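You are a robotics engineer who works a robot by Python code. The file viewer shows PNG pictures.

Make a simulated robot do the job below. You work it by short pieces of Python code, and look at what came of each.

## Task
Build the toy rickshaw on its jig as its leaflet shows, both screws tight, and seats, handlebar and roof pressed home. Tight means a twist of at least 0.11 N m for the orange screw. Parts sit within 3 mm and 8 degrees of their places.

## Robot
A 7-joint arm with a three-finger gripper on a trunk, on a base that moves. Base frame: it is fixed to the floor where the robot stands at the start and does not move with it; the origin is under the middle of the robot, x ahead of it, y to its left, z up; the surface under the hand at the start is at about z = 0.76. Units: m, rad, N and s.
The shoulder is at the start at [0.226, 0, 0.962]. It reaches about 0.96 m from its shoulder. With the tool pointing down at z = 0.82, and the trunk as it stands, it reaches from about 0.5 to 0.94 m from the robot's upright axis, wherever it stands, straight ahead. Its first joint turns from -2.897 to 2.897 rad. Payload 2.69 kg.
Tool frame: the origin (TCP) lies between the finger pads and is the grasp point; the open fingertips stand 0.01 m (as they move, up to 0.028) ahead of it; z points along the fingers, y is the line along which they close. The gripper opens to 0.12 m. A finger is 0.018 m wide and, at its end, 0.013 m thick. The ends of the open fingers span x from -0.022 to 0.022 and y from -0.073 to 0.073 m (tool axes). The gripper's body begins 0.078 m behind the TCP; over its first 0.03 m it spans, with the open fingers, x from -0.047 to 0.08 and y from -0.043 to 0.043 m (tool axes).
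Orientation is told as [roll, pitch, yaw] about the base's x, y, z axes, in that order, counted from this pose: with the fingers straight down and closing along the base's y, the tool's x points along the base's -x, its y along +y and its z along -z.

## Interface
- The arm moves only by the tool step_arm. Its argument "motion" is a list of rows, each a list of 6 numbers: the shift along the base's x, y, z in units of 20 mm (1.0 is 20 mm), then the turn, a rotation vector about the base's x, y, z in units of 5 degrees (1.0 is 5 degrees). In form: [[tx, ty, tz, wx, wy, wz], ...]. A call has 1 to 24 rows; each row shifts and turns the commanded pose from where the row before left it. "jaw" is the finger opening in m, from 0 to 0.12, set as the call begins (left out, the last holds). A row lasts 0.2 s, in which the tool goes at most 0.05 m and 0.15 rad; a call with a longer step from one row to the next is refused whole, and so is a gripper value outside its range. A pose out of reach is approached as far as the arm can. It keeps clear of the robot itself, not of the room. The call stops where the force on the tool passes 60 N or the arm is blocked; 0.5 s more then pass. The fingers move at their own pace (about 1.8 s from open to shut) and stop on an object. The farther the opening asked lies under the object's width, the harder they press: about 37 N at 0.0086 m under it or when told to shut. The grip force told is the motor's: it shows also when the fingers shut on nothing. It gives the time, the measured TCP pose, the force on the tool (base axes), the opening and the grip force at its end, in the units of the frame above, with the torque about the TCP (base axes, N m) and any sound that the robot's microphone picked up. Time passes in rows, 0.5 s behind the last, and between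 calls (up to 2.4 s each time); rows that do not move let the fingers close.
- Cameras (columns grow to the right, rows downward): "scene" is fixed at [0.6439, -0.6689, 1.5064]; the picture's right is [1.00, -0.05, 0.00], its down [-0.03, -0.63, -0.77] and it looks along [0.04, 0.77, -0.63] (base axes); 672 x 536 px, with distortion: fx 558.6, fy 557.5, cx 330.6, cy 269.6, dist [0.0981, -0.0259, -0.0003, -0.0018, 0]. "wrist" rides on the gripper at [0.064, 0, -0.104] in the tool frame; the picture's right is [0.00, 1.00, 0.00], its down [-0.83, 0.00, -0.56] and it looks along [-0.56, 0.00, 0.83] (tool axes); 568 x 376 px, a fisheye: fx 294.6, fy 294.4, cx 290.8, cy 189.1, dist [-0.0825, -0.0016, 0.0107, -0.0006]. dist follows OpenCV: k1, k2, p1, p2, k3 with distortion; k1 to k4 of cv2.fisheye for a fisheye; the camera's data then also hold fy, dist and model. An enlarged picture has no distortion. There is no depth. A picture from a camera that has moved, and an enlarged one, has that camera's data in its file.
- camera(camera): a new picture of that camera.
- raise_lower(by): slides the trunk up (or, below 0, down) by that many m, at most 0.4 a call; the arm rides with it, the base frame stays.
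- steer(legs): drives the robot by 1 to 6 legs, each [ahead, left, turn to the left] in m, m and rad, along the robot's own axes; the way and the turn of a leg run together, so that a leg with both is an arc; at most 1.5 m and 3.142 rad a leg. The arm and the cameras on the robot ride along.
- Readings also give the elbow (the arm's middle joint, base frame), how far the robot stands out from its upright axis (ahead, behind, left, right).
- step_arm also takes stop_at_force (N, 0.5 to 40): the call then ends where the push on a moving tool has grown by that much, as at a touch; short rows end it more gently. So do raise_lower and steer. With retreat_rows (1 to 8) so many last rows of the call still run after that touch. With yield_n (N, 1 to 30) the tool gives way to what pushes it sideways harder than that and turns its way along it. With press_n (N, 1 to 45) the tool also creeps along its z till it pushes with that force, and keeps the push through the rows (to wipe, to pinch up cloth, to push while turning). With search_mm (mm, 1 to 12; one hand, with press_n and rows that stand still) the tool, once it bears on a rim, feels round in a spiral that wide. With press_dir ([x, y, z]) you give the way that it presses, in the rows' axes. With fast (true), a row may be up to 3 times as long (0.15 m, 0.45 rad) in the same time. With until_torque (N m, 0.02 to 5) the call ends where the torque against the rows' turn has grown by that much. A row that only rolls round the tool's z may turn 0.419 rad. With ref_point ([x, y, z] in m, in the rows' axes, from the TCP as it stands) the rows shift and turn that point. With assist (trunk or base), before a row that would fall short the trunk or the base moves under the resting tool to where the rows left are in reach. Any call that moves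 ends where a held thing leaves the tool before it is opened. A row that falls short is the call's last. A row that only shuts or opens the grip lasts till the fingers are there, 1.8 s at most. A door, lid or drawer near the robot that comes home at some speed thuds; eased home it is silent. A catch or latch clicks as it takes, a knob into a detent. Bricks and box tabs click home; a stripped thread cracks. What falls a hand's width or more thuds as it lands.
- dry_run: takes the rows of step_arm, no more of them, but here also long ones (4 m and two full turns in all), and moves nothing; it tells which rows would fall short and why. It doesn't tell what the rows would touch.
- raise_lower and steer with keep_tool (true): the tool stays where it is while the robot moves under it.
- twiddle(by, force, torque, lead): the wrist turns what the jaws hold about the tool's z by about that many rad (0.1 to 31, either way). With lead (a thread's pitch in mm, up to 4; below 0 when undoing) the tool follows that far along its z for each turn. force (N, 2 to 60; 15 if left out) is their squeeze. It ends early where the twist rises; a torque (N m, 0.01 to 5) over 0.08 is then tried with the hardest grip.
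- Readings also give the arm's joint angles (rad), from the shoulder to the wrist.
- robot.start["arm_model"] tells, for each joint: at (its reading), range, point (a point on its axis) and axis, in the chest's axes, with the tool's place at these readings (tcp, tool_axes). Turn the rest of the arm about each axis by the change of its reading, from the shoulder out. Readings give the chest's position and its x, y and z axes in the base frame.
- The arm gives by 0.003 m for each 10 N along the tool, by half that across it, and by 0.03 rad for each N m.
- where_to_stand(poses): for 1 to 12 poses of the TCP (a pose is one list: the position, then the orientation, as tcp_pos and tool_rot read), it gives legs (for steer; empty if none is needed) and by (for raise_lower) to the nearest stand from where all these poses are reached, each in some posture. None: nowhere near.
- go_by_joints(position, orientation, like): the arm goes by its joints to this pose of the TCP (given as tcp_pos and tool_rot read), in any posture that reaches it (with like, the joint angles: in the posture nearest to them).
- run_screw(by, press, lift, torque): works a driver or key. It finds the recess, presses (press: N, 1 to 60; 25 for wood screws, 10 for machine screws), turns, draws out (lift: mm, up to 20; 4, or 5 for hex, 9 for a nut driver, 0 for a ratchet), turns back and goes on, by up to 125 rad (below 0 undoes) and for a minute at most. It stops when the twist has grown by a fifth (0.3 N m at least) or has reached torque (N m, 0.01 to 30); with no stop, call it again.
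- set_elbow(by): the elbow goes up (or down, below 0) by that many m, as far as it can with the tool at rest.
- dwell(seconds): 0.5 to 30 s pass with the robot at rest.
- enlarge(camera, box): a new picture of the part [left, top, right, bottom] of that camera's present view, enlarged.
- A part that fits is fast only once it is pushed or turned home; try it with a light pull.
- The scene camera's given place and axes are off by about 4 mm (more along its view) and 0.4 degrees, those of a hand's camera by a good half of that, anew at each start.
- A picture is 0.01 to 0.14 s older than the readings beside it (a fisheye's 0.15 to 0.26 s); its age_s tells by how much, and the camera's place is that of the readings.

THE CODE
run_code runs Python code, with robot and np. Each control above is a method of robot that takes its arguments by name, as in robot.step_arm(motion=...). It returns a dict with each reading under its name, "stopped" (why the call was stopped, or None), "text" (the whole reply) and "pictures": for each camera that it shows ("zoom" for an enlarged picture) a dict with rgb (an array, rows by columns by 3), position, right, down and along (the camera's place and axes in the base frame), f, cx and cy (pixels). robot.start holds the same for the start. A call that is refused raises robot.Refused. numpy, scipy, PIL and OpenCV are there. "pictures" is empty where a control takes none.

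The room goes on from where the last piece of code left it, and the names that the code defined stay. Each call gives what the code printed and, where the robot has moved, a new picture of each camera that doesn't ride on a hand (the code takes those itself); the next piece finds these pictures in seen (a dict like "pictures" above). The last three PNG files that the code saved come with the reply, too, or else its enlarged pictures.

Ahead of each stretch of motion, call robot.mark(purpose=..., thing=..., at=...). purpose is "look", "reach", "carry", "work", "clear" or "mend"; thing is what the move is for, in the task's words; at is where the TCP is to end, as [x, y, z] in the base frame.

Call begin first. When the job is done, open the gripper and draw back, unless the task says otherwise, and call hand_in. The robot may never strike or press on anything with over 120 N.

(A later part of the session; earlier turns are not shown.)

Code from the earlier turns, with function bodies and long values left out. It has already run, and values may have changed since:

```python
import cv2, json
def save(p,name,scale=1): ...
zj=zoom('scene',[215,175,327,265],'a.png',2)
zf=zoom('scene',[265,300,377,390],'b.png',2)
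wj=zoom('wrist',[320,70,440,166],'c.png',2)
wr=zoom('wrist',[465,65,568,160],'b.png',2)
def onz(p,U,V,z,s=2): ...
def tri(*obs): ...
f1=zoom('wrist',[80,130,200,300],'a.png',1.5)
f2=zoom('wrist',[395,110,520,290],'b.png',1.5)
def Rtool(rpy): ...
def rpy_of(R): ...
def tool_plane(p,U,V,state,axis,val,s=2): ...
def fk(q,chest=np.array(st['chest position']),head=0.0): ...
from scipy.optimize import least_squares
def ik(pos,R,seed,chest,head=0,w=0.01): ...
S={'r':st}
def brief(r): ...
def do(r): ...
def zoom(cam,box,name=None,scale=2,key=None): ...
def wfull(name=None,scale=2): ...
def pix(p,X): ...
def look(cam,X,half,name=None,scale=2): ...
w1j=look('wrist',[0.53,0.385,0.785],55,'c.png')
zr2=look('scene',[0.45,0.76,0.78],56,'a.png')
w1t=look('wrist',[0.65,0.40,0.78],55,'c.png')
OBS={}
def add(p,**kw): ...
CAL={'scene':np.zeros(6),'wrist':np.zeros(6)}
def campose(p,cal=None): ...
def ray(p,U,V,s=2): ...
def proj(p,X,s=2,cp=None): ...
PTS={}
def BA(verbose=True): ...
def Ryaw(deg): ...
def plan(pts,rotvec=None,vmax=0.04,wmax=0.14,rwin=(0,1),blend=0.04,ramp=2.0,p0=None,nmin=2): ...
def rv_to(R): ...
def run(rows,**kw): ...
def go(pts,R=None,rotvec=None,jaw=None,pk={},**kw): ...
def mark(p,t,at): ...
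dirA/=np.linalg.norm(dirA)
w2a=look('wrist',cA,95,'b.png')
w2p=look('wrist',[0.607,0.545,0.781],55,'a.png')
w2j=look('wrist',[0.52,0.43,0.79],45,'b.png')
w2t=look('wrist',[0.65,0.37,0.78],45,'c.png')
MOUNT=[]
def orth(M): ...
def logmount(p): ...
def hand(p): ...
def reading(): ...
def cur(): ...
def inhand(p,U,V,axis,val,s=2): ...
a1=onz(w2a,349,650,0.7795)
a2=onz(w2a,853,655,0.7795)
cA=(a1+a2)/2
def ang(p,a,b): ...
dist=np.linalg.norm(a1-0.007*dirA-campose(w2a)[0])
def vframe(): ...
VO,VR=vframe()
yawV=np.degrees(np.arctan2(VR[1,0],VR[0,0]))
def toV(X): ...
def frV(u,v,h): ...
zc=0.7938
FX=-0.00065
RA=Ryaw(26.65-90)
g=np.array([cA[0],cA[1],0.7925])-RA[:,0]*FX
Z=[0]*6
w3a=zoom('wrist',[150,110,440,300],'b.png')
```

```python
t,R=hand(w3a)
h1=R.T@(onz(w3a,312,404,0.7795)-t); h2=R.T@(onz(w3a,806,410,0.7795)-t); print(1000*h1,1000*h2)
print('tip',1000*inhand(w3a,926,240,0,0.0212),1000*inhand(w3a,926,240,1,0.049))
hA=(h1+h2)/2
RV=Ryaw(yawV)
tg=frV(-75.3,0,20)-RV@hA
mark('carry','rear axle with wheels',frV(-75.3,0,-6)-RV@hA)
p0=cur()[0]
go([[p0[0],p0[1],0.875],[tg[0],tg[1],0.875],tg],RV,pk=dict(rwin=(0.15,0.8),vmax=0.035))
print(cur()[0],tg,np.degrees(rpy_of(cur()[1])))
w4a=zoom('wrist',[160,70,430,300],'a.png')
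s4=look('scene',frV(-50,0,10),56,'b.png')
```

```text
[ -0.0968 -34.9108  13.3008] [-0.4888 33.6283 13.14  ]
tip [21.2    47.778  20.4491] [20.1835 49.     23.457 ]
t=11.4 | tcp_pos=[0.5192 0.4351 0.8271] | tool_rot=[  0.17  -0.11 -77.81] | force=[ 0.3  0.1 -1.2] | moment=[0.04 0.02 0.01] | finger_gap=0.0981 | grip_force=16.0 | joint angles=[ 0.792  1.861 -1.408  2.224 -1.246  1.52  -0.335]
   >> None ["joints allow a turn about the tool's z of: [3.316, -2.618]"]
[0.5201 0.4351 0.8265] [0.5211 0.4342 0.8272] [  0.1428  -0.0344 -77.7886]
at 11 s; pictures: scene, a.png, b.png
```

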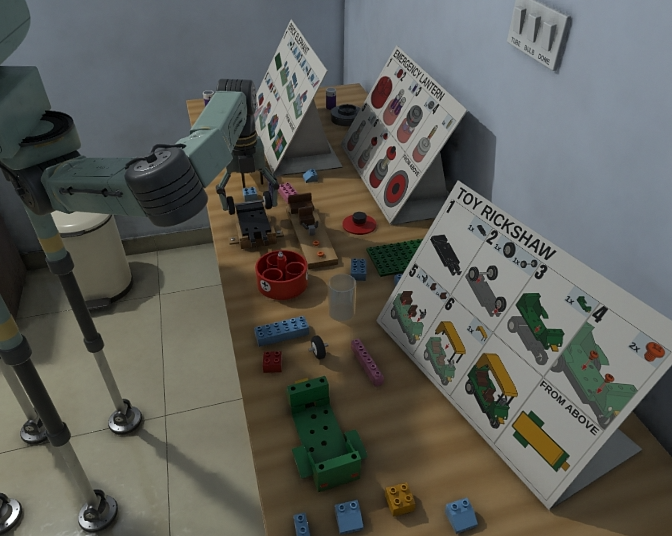

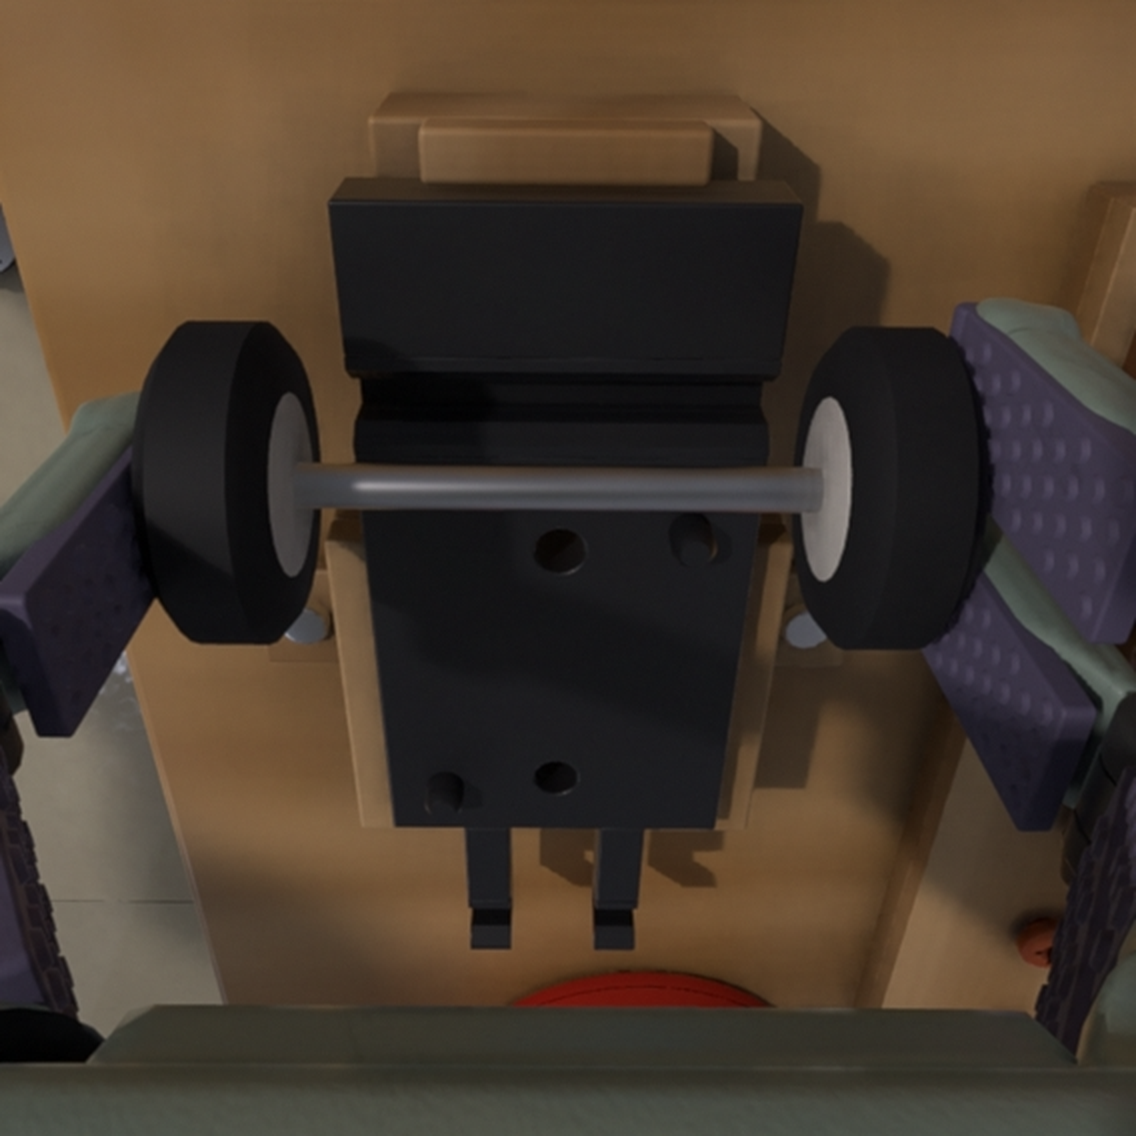

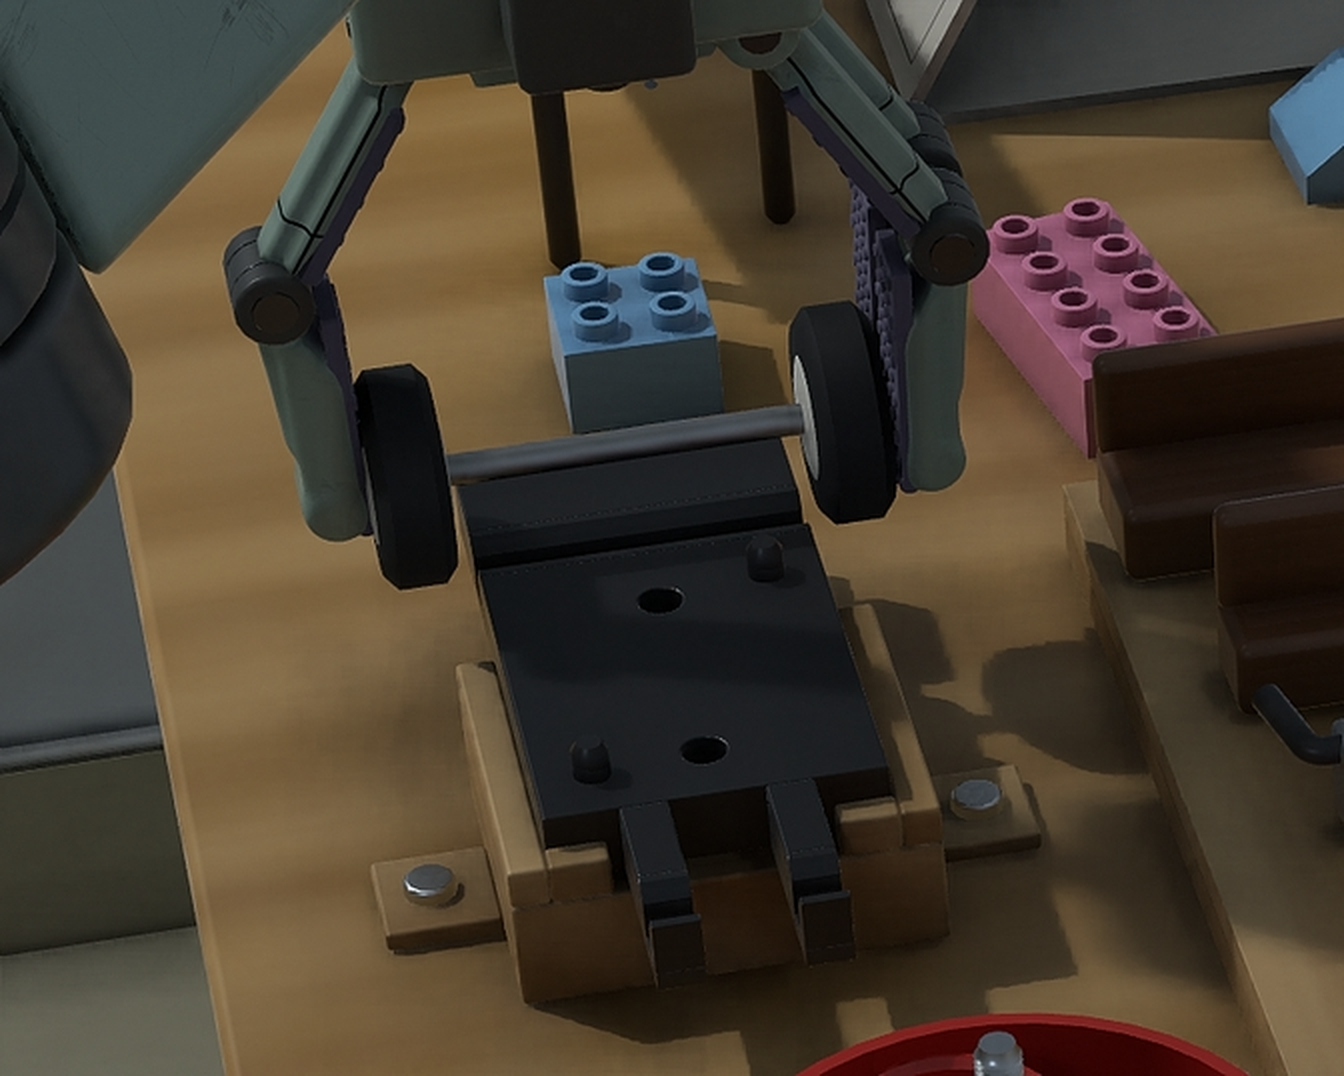

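```python
add(w4a,holeR=(560,551),holeF=(557,778),cRm=(329,203),cRp=(803,205),cFm=(394,826),cFp=(715,829))
BA(False); VO,VR=vframe(); yawV=np.degrees(np.arctan2(VR[1,0],VR[0,0])); print(VO,yawV)
for k in ['holeR','holeF','cRm','cRp','cFm','cFp']: print(k,toV(PTS[k]),[round(float(np.linalg.norm(proj(p,PTS[k])-(U,V))),1) for p,U,V in OBS[k]])
X,e=tri((w4a,826,489),(s4,806,419)); print('right hub',toV(X),e)
t,R=cur(); print('pred',toV(t+R@h2),toV(t+R@h1))
```

```text
scene [ 0.815  -1.946   7.0221  1.9094  1.8367  1.4445] 
wrist [-1.7669  0.9001  0.197  -4.6906  1.0004 -0.4847] sd [0.5272 1.3103 1.8931 1.4173 0.7691 0.3775] rms 2.0573181655779993
[0.5371 0.361  0.7941] -77.94925060888836
holeR [-50.7   0.    0.1] [0.4, 0.5, 1.0, 1.3, 1.8, 18.1]
holeF [0. 0. 0.] [1.3, 1.1, 1.5, 1.7, 1.4, 3.3, 21.0]
cRm [-105.   -31.    -0.2] [1.7, 0.7, 0.9, 3.3, 9.1]
cRp [-104.6   31.3   -0.2] [2.6, 1.2, 0.2, 2.2, 14.0]
cFm [ 13.1 -31.1  -1.3] [2.8, 3.3, 2.1, 16.0]
cFp [13.7 31.5 -1. ] [1.6, 1.1, 2.0, 0.9, 2.2, 17.7]
right hub [-75.6  33.7  19.2] [0.1, 0.1]
pred [-75.6  32.5  19.3] [-75.8 -36.   19. ]
at 11 s; pictures: none, as the robot has not moved
```

```python
for k in ['holeR','holeF','cRm','cRp','cFm','cFp']:
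    p,U,V=OBS[k][-1]; print(k,np.round((U,V)-proj(p,PTS[k]),1),toV(onz(p,U,V,0.794)))
for k,uv in dict(holeR=(660,599),holeF=(704,749),bolt=(430,880),cFm=(542,820),pk1=(1014,227)).items(): print(k,np.round(uv-proj(s4,PTS[k]),1))
print({k:v for k,v in w4a.items() if k!='rgb'})
print({k:v for k,v in S['cp'].items() if k!='rgb'})
print(1000*inhand(w4a,294,484,2,0.0133),1000*inhand(w4a,826,489,2,0.0131))
for m in MOUNT: print(1000*m[0],m[1].T.ravel())
```

```text
holeR [ -0.2 -18.1] [-53.9  -0.   -0.1]
holeF [  1.4 -21. ] [-5.2  0.2 -0.1]
cRm [ 5.1 -7.5] [-106.   -30.3   -0.1]
cRp [ -6.8 -12.2] [-106.2   30.2   -0.1]
cFm [  0.9 -16. ] [  7.4 -30.4  -0.1]
cFp [ -2.5 -17.5] [ 7.9 30.3 -0.1]
holeR [ 0.4 -0.4]
holeF [0.8 0.5]
bolt [ 0.1 -0.6]
cFm [-2.8 -0.8]
pk1 [-1.8  0.2]
{'position': array([0.5063, 0.4978, 0.9303]), 'right': array([0.9764, 0.216 , 0.0025]), 'down': array([ 0.1782, -0.8115,  0.5565]), 'along': array([ 0.1222, -0.5429, -0.8309]), 'f': 517.3, 'cx': 272.9, 'cy': 293.8, 'age_s': 0.232, 'cam': 'wrist', 'tcp': array([0.5201, 0.4351, 0.8265]), 'R': array([[-0.2115,  0.9774,  0.0026],
       [ 0.9774,  0.2115, -0.0001],
       [-0.0006,  0.0025, -1.    ]]), 'gap': 0.0981}
{'position': array([0.5063, 0.4978, 0.9303]), 'right': array([0.9764, 0.216 , 0.0025]), 'down': array([ 0.1782, -0.8115,  0.5565]), 'along': array([ 0.1222, -0.5429, -0.8309]), 'f': 294.6, 'cx': 290.8, 'cy': 189.1, 'fy': 294.4, 'dist': array([-0.0825, -0.0016,  0.0107, -0.0006]), 'model': 'fisheye', 'age_s': 0.232, 'tcp': array([0.5192, 0.4351, 0.8271]), 'R': array([[-0.2112,  0.9774,  0.0034],
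       [ 0.9774,  0.2112, -0.0013],
       [-0.002 ,  0.003 , -1.    ]])}
[ -0.112  -33.6829  13.3   ] [-0.3688 34.6269 13.1   ]
[  63.8009    0.8362 -102.8   ] [ 0.0066  1.     -0.0013 -0.8313  0.0047 -0.5557 -0.5557  0.0048  0.8314]
[  63.5017    1.6365 -104.2   ] [ 0.0056  1.     -0.0009 -0.8314  0.0041 -0.5557 -0.5557  0.0039  0.8314]
[  65.0768   -1.334  -103.7987] [ 0.0036  0.9999  0.0008 -0.8307  0.0034 -0.5567 -0.5567  0.0014  0.8306]
[  65.0768   -1.334  -103.7987] [ 0.0036  0.9999  0.0008 -0.8307  0.0034 -0.5567 -0.5567  0.0014  0.8306]
[  64.669    -0.4121 -104.1994] [ 0.0033  1.      0.0003 -0.8311  0.0029 -0.5562 -0.5562  0.0017  0.8311]
[  63.8036    0.9428 -103.3255] [ 0.0049  1.      0.0005 -0.8319  0.0045 -0.5548 -0.5548  0.0023  0.832 ]
at 11 s; pictures: none, as the robot has not moved
```

```python
for k in ['holeR','holeF','cRm','cRp','cFm','cFp']: OBS[k].pop()
r=robot.enlarge(camera='wrist',box=[160,70,430,300]); print(r.keys(), r['text'])
w4b=zoom('wrist',[160,70,430,300],'a.png')
print(w4b['position'],w4b['along'],np.abs(w4b['rgb'].astype(float)-w4a['rgb']).mean())
```

```text
dict_keys(['stopped', 'text', '1.76 times; it has an f, cx and cy of its own', 'pictures']) 1.76 times; it has an f, cx and cy of its own
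[0.5063 0.4978 0.9303] [ 0.1222 -0.5429 -0.8309] 1.0884838077762349
at 11 s; pictures: a.png
```

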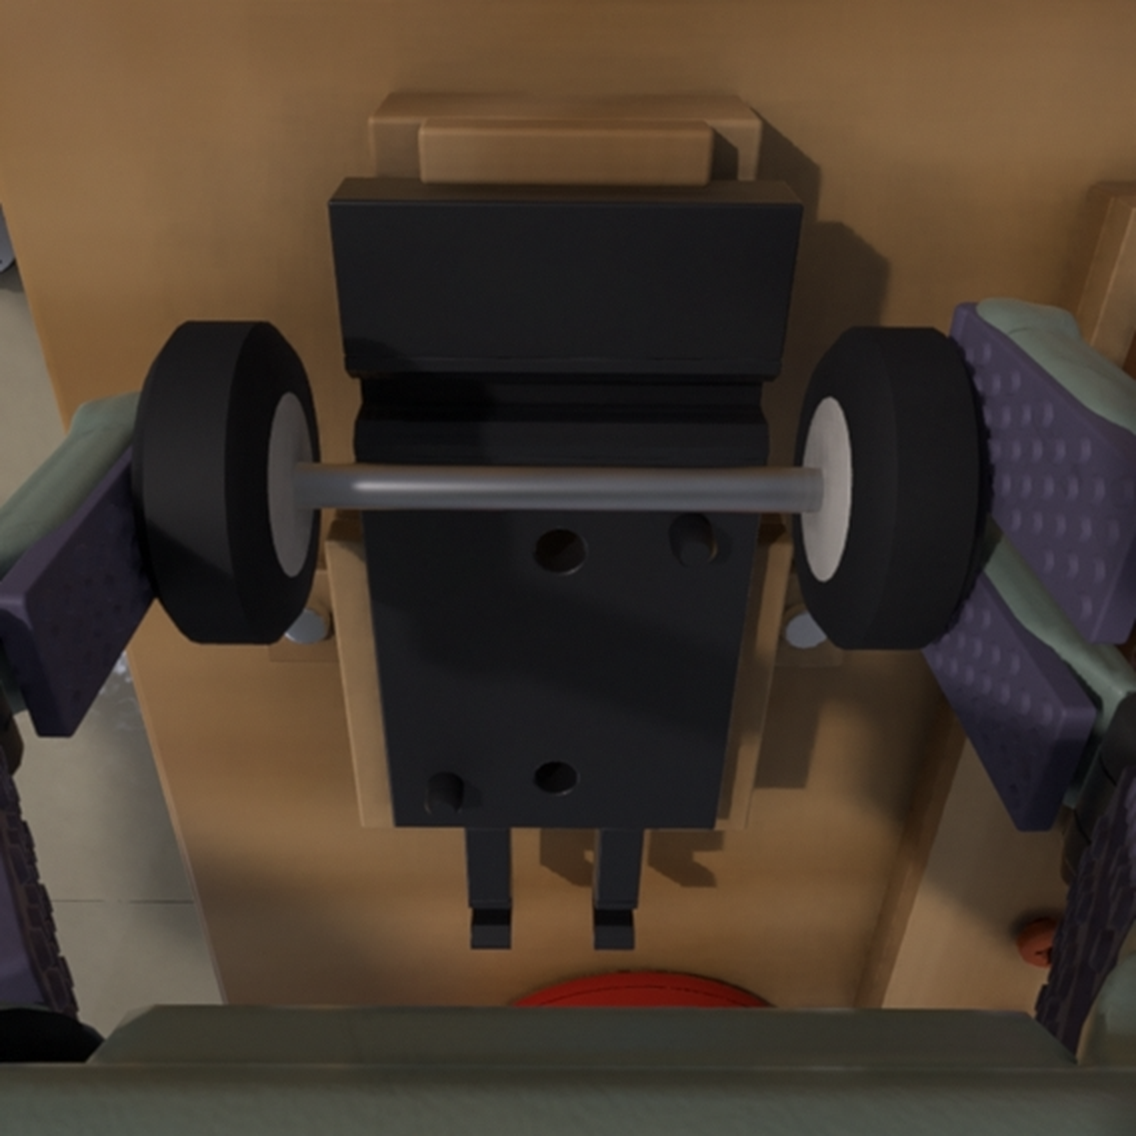

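```python
do(robot.dwell(seconds=0.5))
w4b=zoom('wrist',[160,70,430,300],'a.png')
print(w4b['position'],w4b['along'],np.abs(w4b['rgb'].astype(float)-w4a['rgb']).mean())
w4p=look('wrist',[0.607,0.535,0.781],45,'b.png')
for p in (w4b,w4p):
    print({k:np.round(proj(p,X)).tolist() for k,X in PTS.items() if (proj(p,X)>0).all() and (proj(p,X)<1136).all()})
```

```text
t=11.9 | tcp_pos=[0.5192 0.4352 0.8274] | tool_rot=[  0.17   0.   -77.81] | force=[-0.6 -0.1 -0.1] | moment=[ 0.01  0.02 -0.03] | finger_gap=0.0981 | grip_force=16.8 | joint angles=[ 0.792  1.861 -1.407  2.224 -1.246  1.52  -0.335]
   >> None ['mean force: [0.4, 0.31, -0.03]']
[0.5063 0.4979 0.9307] [ 0.1227 -0.5422 -0.8313] 6.229088143886795
{'holeR': [559.0, 569.0], 'holeF': [555.0, 799.0], 'cRm': [324.0, 211.0], 'cRp': [808.0, 218.0], 'cFm': [393.0, 842.0], 'cFp': [716.0, 846.0], 'bolt': [298.0, 642.0], 'scr1': [1059.0, 971.0], 'scr2': [1014.0, 1065.0], 'tab': [245.0, 584.0], 'tab2': [262.0, 674.0], 'pinR': [698.0, 574.0], 'pinF': [439.0, 835.0]}
{'pk2': [767.0, 33.0], 'pk3': [478.0, 364.0], 'pk4': [677.0, 317.0], 'pk7': [367.0, 794.0], 'pk8': [536.0, 763.0], 'hubA': [976.0, 713.0], 'pk1': [550.0, 88.0]}
at 12 s; pictures: scene, a.png, b.png
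```

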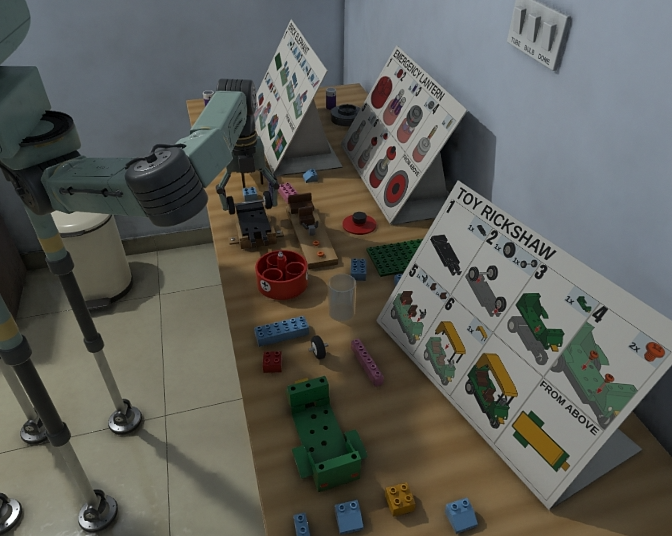

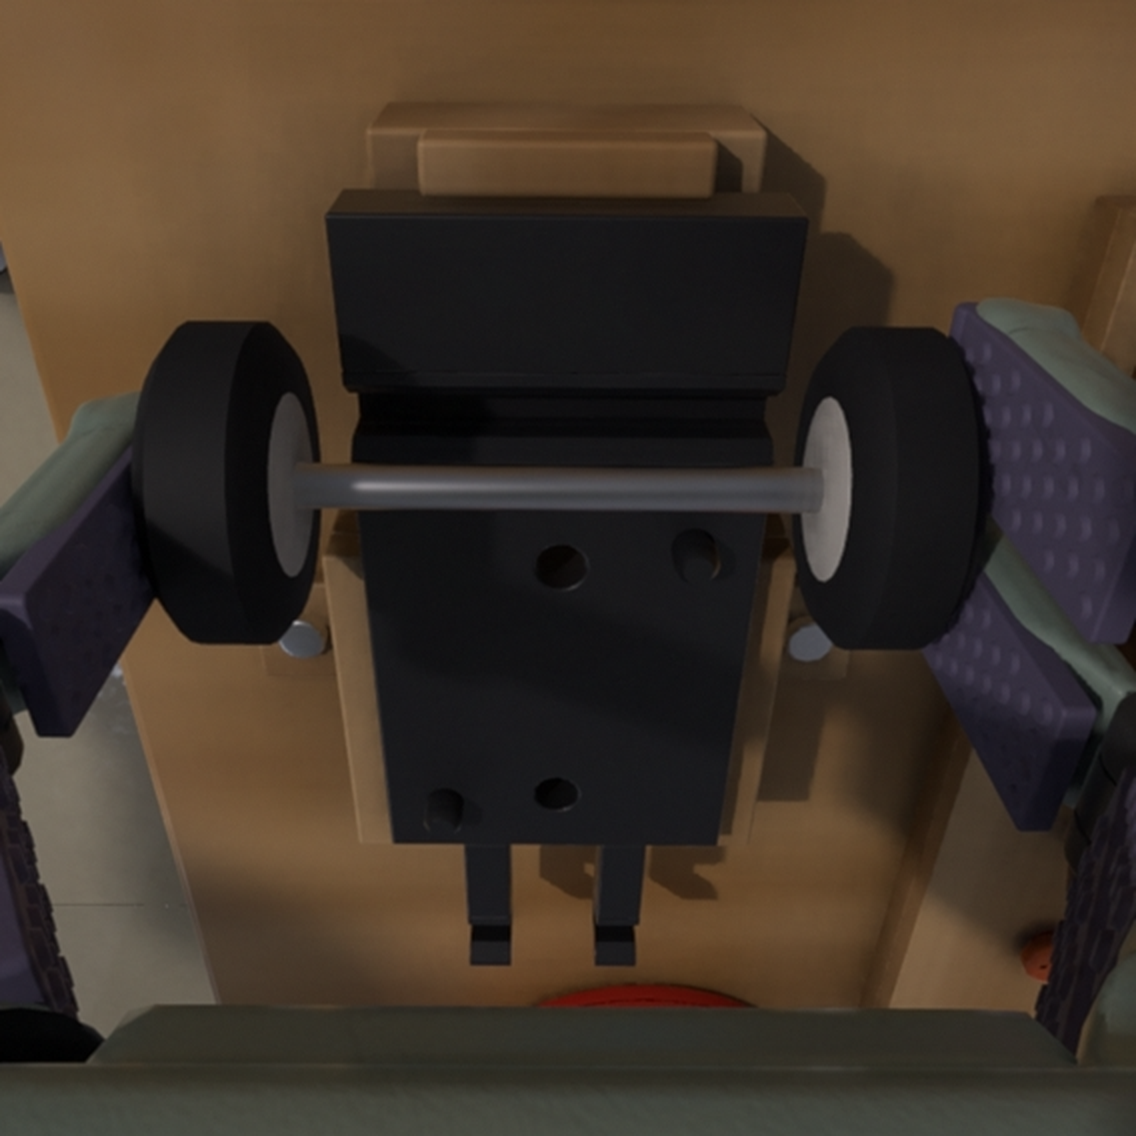

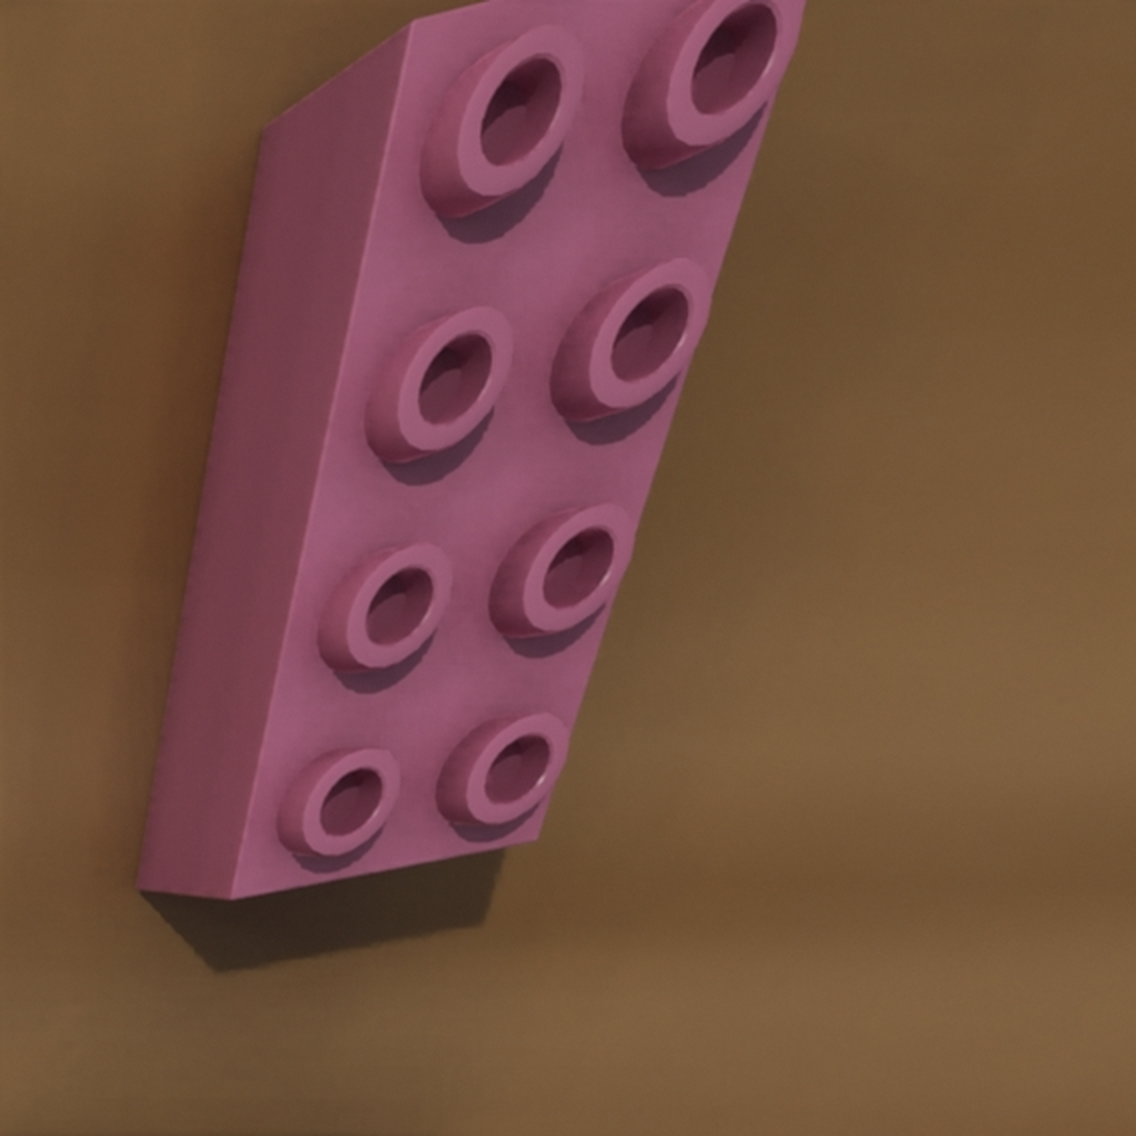

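```python
add(w4b,holeR=(562,567),holeF=(557,794),cRm=(326,215),cRp=(808,218),cFm=(392,843),cFp=(718,845),bolt=(302,640))
add(w4p,pk1=(521,111),pk2=(734,58),pk3=(455,379),pk4=(650,334),pk7=(352,803),pk8=(518,770))
POFF={}; STALE={}
def pkey(p): return tuple(np.round(p['position'],4))
STALE[pkey(w2p)]=0.004; STALE[pkey(w1j)]=0.001
def campose(p,cal=None,poff=None):
    c=(cal or CAL)[p['cam']]
    if '_M' not in p: p['_M']=orth(np.array([p['right'],p['down'],p['along']],float).T); p['_k']=pkey(p)
    M=p['_M']; e=(POFF if poff is None else poff).get(p['_k'],np.zeros(6))
    return np.array(p['position'],float)+M@c[:3]+e[:3], M@cv2.Rodrigues(c[3:]+e[3:])[0]
def BA(verbose=True):
    names=[k for k,v in OBS.items() if len({pkey(o[0]) for o in v})>1]
    keys=sorted({pkey(o[0]) for k in names for o in OBS[k] if o[0]['cam']=='wrist'})
    X0=np.array([tri(*OBS[k])[0] for k in names]); nk=12+6*len(keys)
    sig=np.r_[.004,.004,.006,[.007]*3,[.0025]*3,[.004]*3,np.concatenate([[STALE.get(k,0.0002)]*3+[STALE.get(k,0.0003)]*3 for k in keys])]
    def f(x):
        cal={'scene':x[:6],'wrist':x[6:12]}; po={k:x[12+6*i:18+6*i] for i,k in enumerate(keys)}; X=x[nk:].reshape(-1,3); res=[x[:nk]/sig]; cache={}
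        for k,Xi in zip(names,X):
            for p,U,V in OBS[k]:
                if id(p) not in cache: cache[id(p)]=campose(p,cal,po)
                dist=np.linalg.norm(Xi-cache[id(p)][0])
                res.append((proj(p,Xi,2,cache[id(p)])-(U,V))/np.hypot(0.9,0.0001*2*p['f']/dist))
        return np.concatenate(res)
    s=least_squares(f,np.r_[CAL['scene'],CAL['wrist'],np.zeros(6*len(keys)),X0.ravel()],x_scale=1e-3,loss='soft_l1',f_scale=2)
    CAL['scene']=s.x[:6]; CAL['wrist']=s.x[6:12]
    for i,k in enumerate(keys): POFF[k]=s.x[12+6*i:18+6*i]; print(np.array(k),np.round(1000*POFF[k],2))
    sd=np.sqrt(np.diag(np.linalg.inv(s.jac.T@s.jac)))
    print('scene',1000*CAL['scene'],'\nwrist',1000*CAL['wrist'],'sd',1000*sd[6:12],'rms',np.sqrt(np.mean(s.fun[nk:]**2)))
    for i,k in enumerate(names):
        PTS[k]=s.x[nk+3*i:nk+3+3*i]
        if verbose is True or (verbose and k in verbose): print(k,PTS[k],'res',[round(float(np.linalg.norm(proj(p,PTS[k])-(U,V))),1) for p,U,V in OBS[k]])
BA(['holeR','holeF','cRm','cRp','cFm','cFp','pk1','scr1','hubB']); VO,VR=vframe(); yawV=np.degrees(np.arctan2(VR[1,0],VR[0,0])); print(VO,yawV)
for U,V in [(656,120),(687,243)]: print('thumb',1000*inhand(f1,U,V,1,-0.06,1.5))
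for U,V in [(186,134),(148,258),(130,310),(102,408)]: print('fing',1000*inhand(f2,U,V,1,0.06,1.5))
X,e=tri((w4b,826,489),(s4,806,419)); print('right hub',toV(X),e)
print(toV(onz(w4b,294,484,X[2])))
```

```text
[0.3241 0.537  1.2203] [ 0.1   1.09 -0.68 -1.11  0.07 -0.73]
[0.374  0.2367 1.2196] [ 0.01 -0.04  0.01  0.08 -0.02  0.05]
[0.5063 0.4979 0.9307] [-0.01 -0.    0.03  0.01 -0.01 -0.  ]
[0.6762 0.6203 0.9695] [ 0.29 -0.42 -1.85  0.08  3.16  0.73]
scene [1.4647 0.8137 4.6    1.7111 1.1235 3.5618] 
wrist [-2.1399  1.7457  0.229   0.0348 -1.9502 -0.7239] sd [0.74   1.4054 1.9747 1.2532 1.7132 2.0056] rms 0.6356606440395518
holeR [0.5262 0.4094 0.792 ] res [0.5, 0.6, 0.3, 1.0, 0.7, 1.0]
holeF [0.5368 0.3597 0.7919] res [0.2, 0.5, 0.7, 0.4, 0.9, 0.5, 1.1]
cRm [0.4842 0.456  0.7919] res [0.9, 0.4, 1.8, 0.5, 1.4]
cRp [0.5457 0.469  0.7919] res [1.0, 1.2, 0.5, 0.4, 1.3]
cFm [0.5087 0.34   0.7916] res [1.0, 1.9, 1.3, 1.6]
cFp [0.5705 0.3527 0.7914] res [0.3, 2.5, 2.0, 1.1, 1.1, 1.0]
scr1 [0.6677 0.317  0.7784] res [1.5, 0.3, 2.1, 0.8]
pk1 [0.5907 0.5636 0.7798] res [0.6, 0.5, 0.2, 0.2]
hubB [0.7406 0.5764 0.7772] res [0.6, 0.7, 0.1]
[0.5368 0.3597 0.7919] -78.02778524419494
thumb [  7.8471 -60.      12.0264]
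thumb [ -9.1701 -60.      11.409 ]
fing [20.8395 60.     12.0386]
fing [ 3.039  60.     12.2222]
fing [-5.671  60.     12.8693]
fing [-22.9264  60.      12.4994]
right hub [-75.6  33.9  19.6] [0.2, 0.2]
[-75.8 -35.6  19.6]
at 12 s; pictures: none, as the robot has not moved
```

```python
ZT=0.757
p0=cur()[0]; d1=VR@np.array([0.0004,0.00085,0])
rows=np.r_[plan([p0+d1+[0,0,-0.02]],vmax=0.005,ramp=0),[[0,0,-0.1,0,0,0]]*6]
run(rows,stop_at_force=4)
print('rod h',19.6+1000*(cur()[0]-p0)[2])
s5=look('scene',frV(-50,0,10),56,'b.png'); w5=zoom('wrist',[160,70,430,300],'a.png')
```

```text
t=14.6 | tcp_pos=[0.5222 0.4356 0.8008] | tool_rot=[  0.11   0.   -77.81] | force=[0.2 0.5 0.7] | moment=[0.02 0.03 0.03] | finger_gap=0.0981 | grip_force=16.3 | joint angles=[ 0.782  1.833 -1.473  2.238 -1.307  1.484 -0.326]
   >> stopped in row 11: the force on the tool changed by as much as was asked; the commanded pose now lies on the row's line, as far along as the tool got ["joints allow a turn about the tool's z of: [3.316, -2.618]", "stopped in row 11: the force on the tool changed by as much as was asked; the commanded pose now lies on the row's line, as far along as the tool got"]
rod h -7.381248077268314
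at 15 s; pictures: scene, b.png, a.png
```

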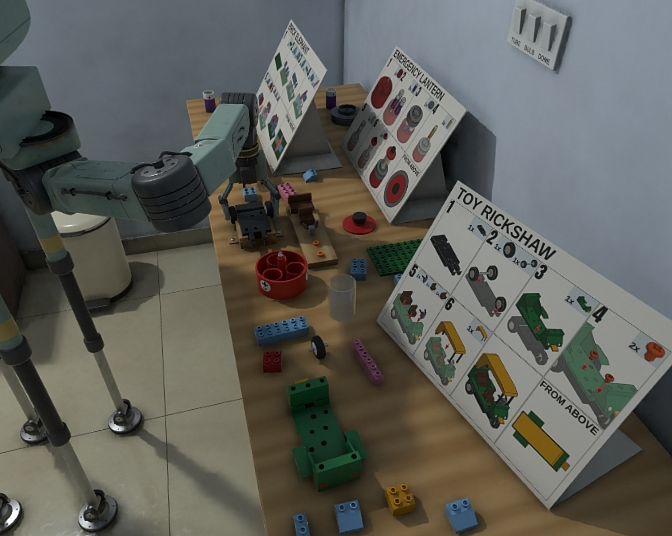

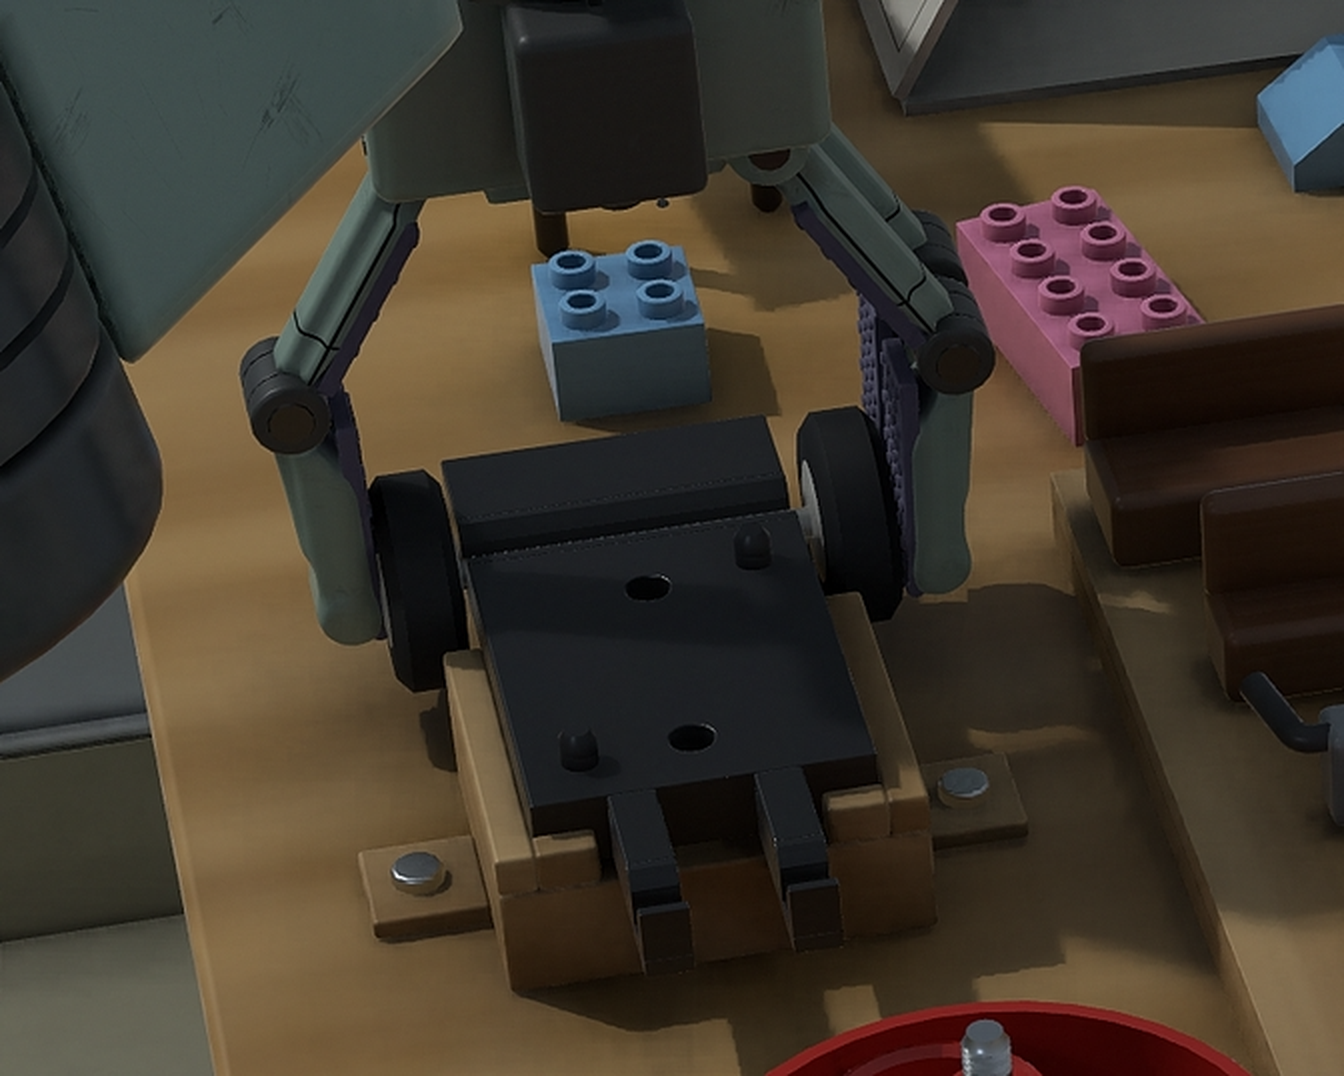

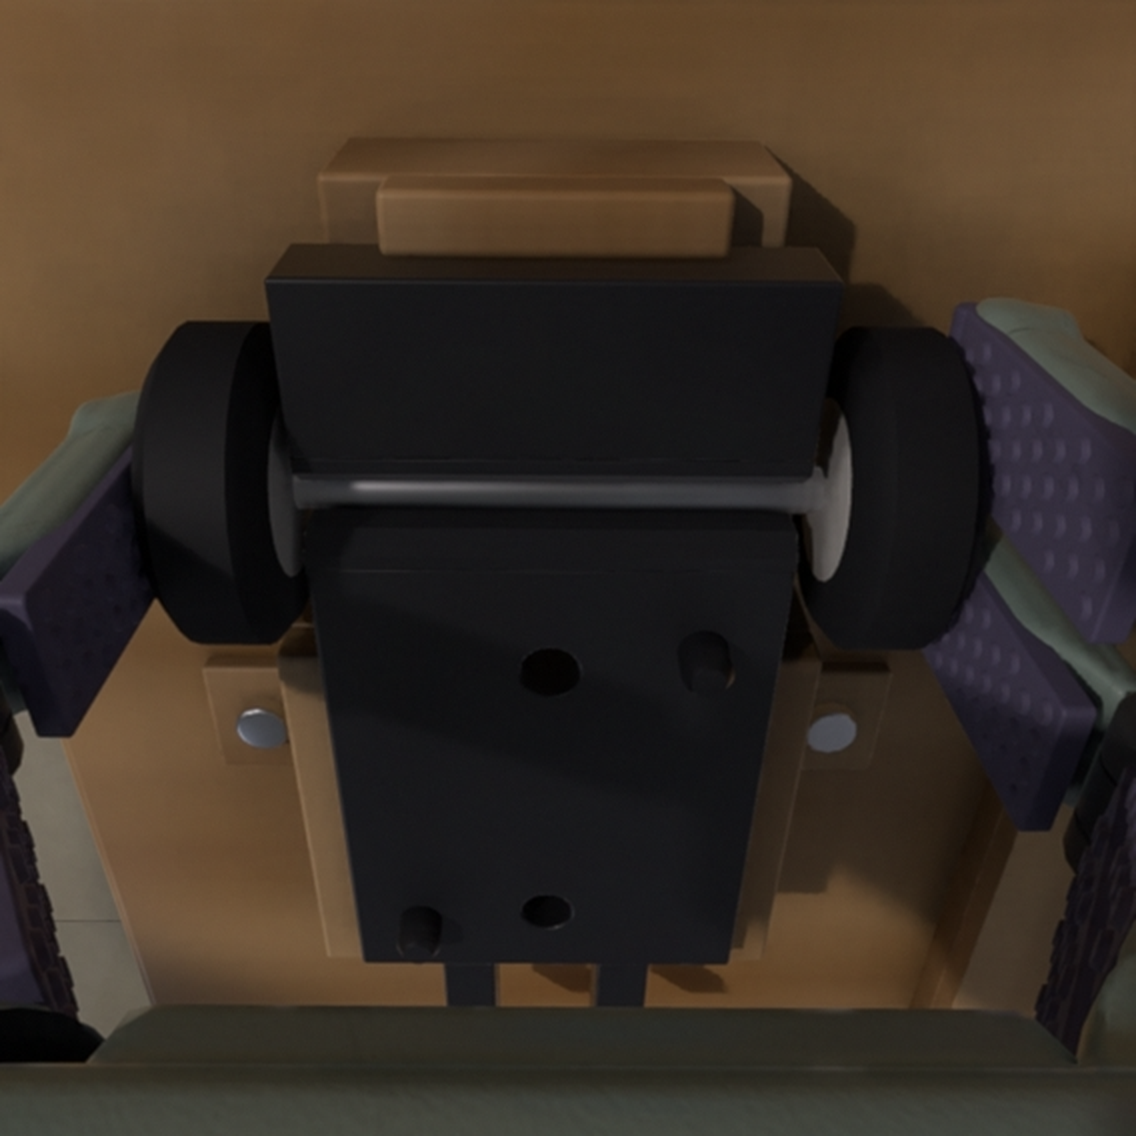

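```python
def brief(r):
    keys=['t','tcp_pos','tool_rot','force','moment','finger_gap','grip_force','joint angles']
    print(' | '.join(f"{k}={np.round(np.degrees(r[k]),2) if k=='tool_rot' else np.array(r[k])}" for k in keys if k in r))
    known=('t:','tcp_pos','tool_rot','force:','moment','finger_gap','grip_force','joint angles','elbow','trunk travel','robot x','stands out','chest','joints allow')
    ex=[l for l in r['text'].split('\n') if not l.startswith(known)]
    if ex: print('   >>',ex)
def go(pts,R=None,rotvec=None,jaw=None,pk={},pre=0,post=0,**kw):
    if np.ndim(pts)==1: pts=[pts]
    rows=plan(pts,rv_to(R) if R is not None else rotvec,**pk)
    rows=np.r_[np.zeros((pre,6)),rows,np.zeros((post,6))]
    if jaw is not None: kw['jaw']=jaw
    r=run(rows,**kw); t,Rc=cur()
    print('   at',t,'err mm',np.round(1000*(t-np.array(pts[-1])),1),'rpy',np.round(np.degrees(rpy_of(Rc)),2))
    return r
add(w5,holeR=(550,672),holeF=(548,912),cRm=(268,281),cRp=(841,284),cFm=(363,961),cFp=(729,963),bolt=(261,729))
print('axle',toV(onz(w5,294,484,VO[2]-0.0074)),toV(onz(w5,826,489,VO[2]-0.0074)),'holeR',toV(onz(w5,550,672,VO[2])))
hw=ZT+0.0206
p1=onz(zf,523,601,hw); p2=onz(zf,754,535,hw); cW=(p1+p2)/2; yawW=np.degrees(np.arctan2(*(p2-p1)[1::-1]))-90; print(cW,yawW)
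p0=cur()[0]
mark('clear','rear axle with wheels',p0+[0,0,0.055])
go(p0+[0,0,0.055],jaw=0.113,pre=1)
tg=np.array([cW[0],cW[1],0.855])
mark('reach','front wheel',tg)
go([[0.535,0.38,0.90],[0.65,0.05,0.90],tg],Ryaw(yawW),jaw=0.034,post=1,pk=dict(blend=0.06))
w6=zoom('wrist',[200,60,390,250],'a.png'); s6=look('scene',cW+[0,0,0.03],56,'b.png')
w6b=look('wrist',[0.65,-0.15,0.78],75,'c.png')
```

```text
axle [-75.  -34.6  -7.4] [-74.9  35.1  -7.4] holeR [-49.9  -0.9   0. ]
[0.6606 0.0078 0.7776] -72.09183512073659
t=16.4 | tcp_pos=[0.5231 0.4346 0.8555] | tool_rot=[  0.17   0.   -77.81] | force=[ 0.4 -0.2  0.3] | moment=[ 0.01 -0.05 -0.01] | finger_gap=0.1132 | grip_force=0.1 | joint angles=[ 0.798  1.888 -1.349  2.19  -1.189  1.559 -0.358]
   at [0.5223 0.4336 0.8556] err mm [ 1.  -1.2  0.7] rpy [  0.17   0.09 -77.78]
t=19.7 | tcp_pos=[0.6592 0.0068 0.8544] | tool_rot=[  0.06   0.23 -72.36] | force=[0.  0.4 0.4] | moment=[-0.02  0.04  0.01] | finger_gap=0.0339 | grip_force=0.1 | joint angles=[ 1.3    1.766 -1.454  1.47  -1.382  1.703 -1.684]
   at [0.6598 0.0065 0.8549] err mm [-0.8 -1.4 -0.1] rpy [  0.08   0.18 -72.43]
at 20 s; pictures: scene, a.png, b.png, c.png
```

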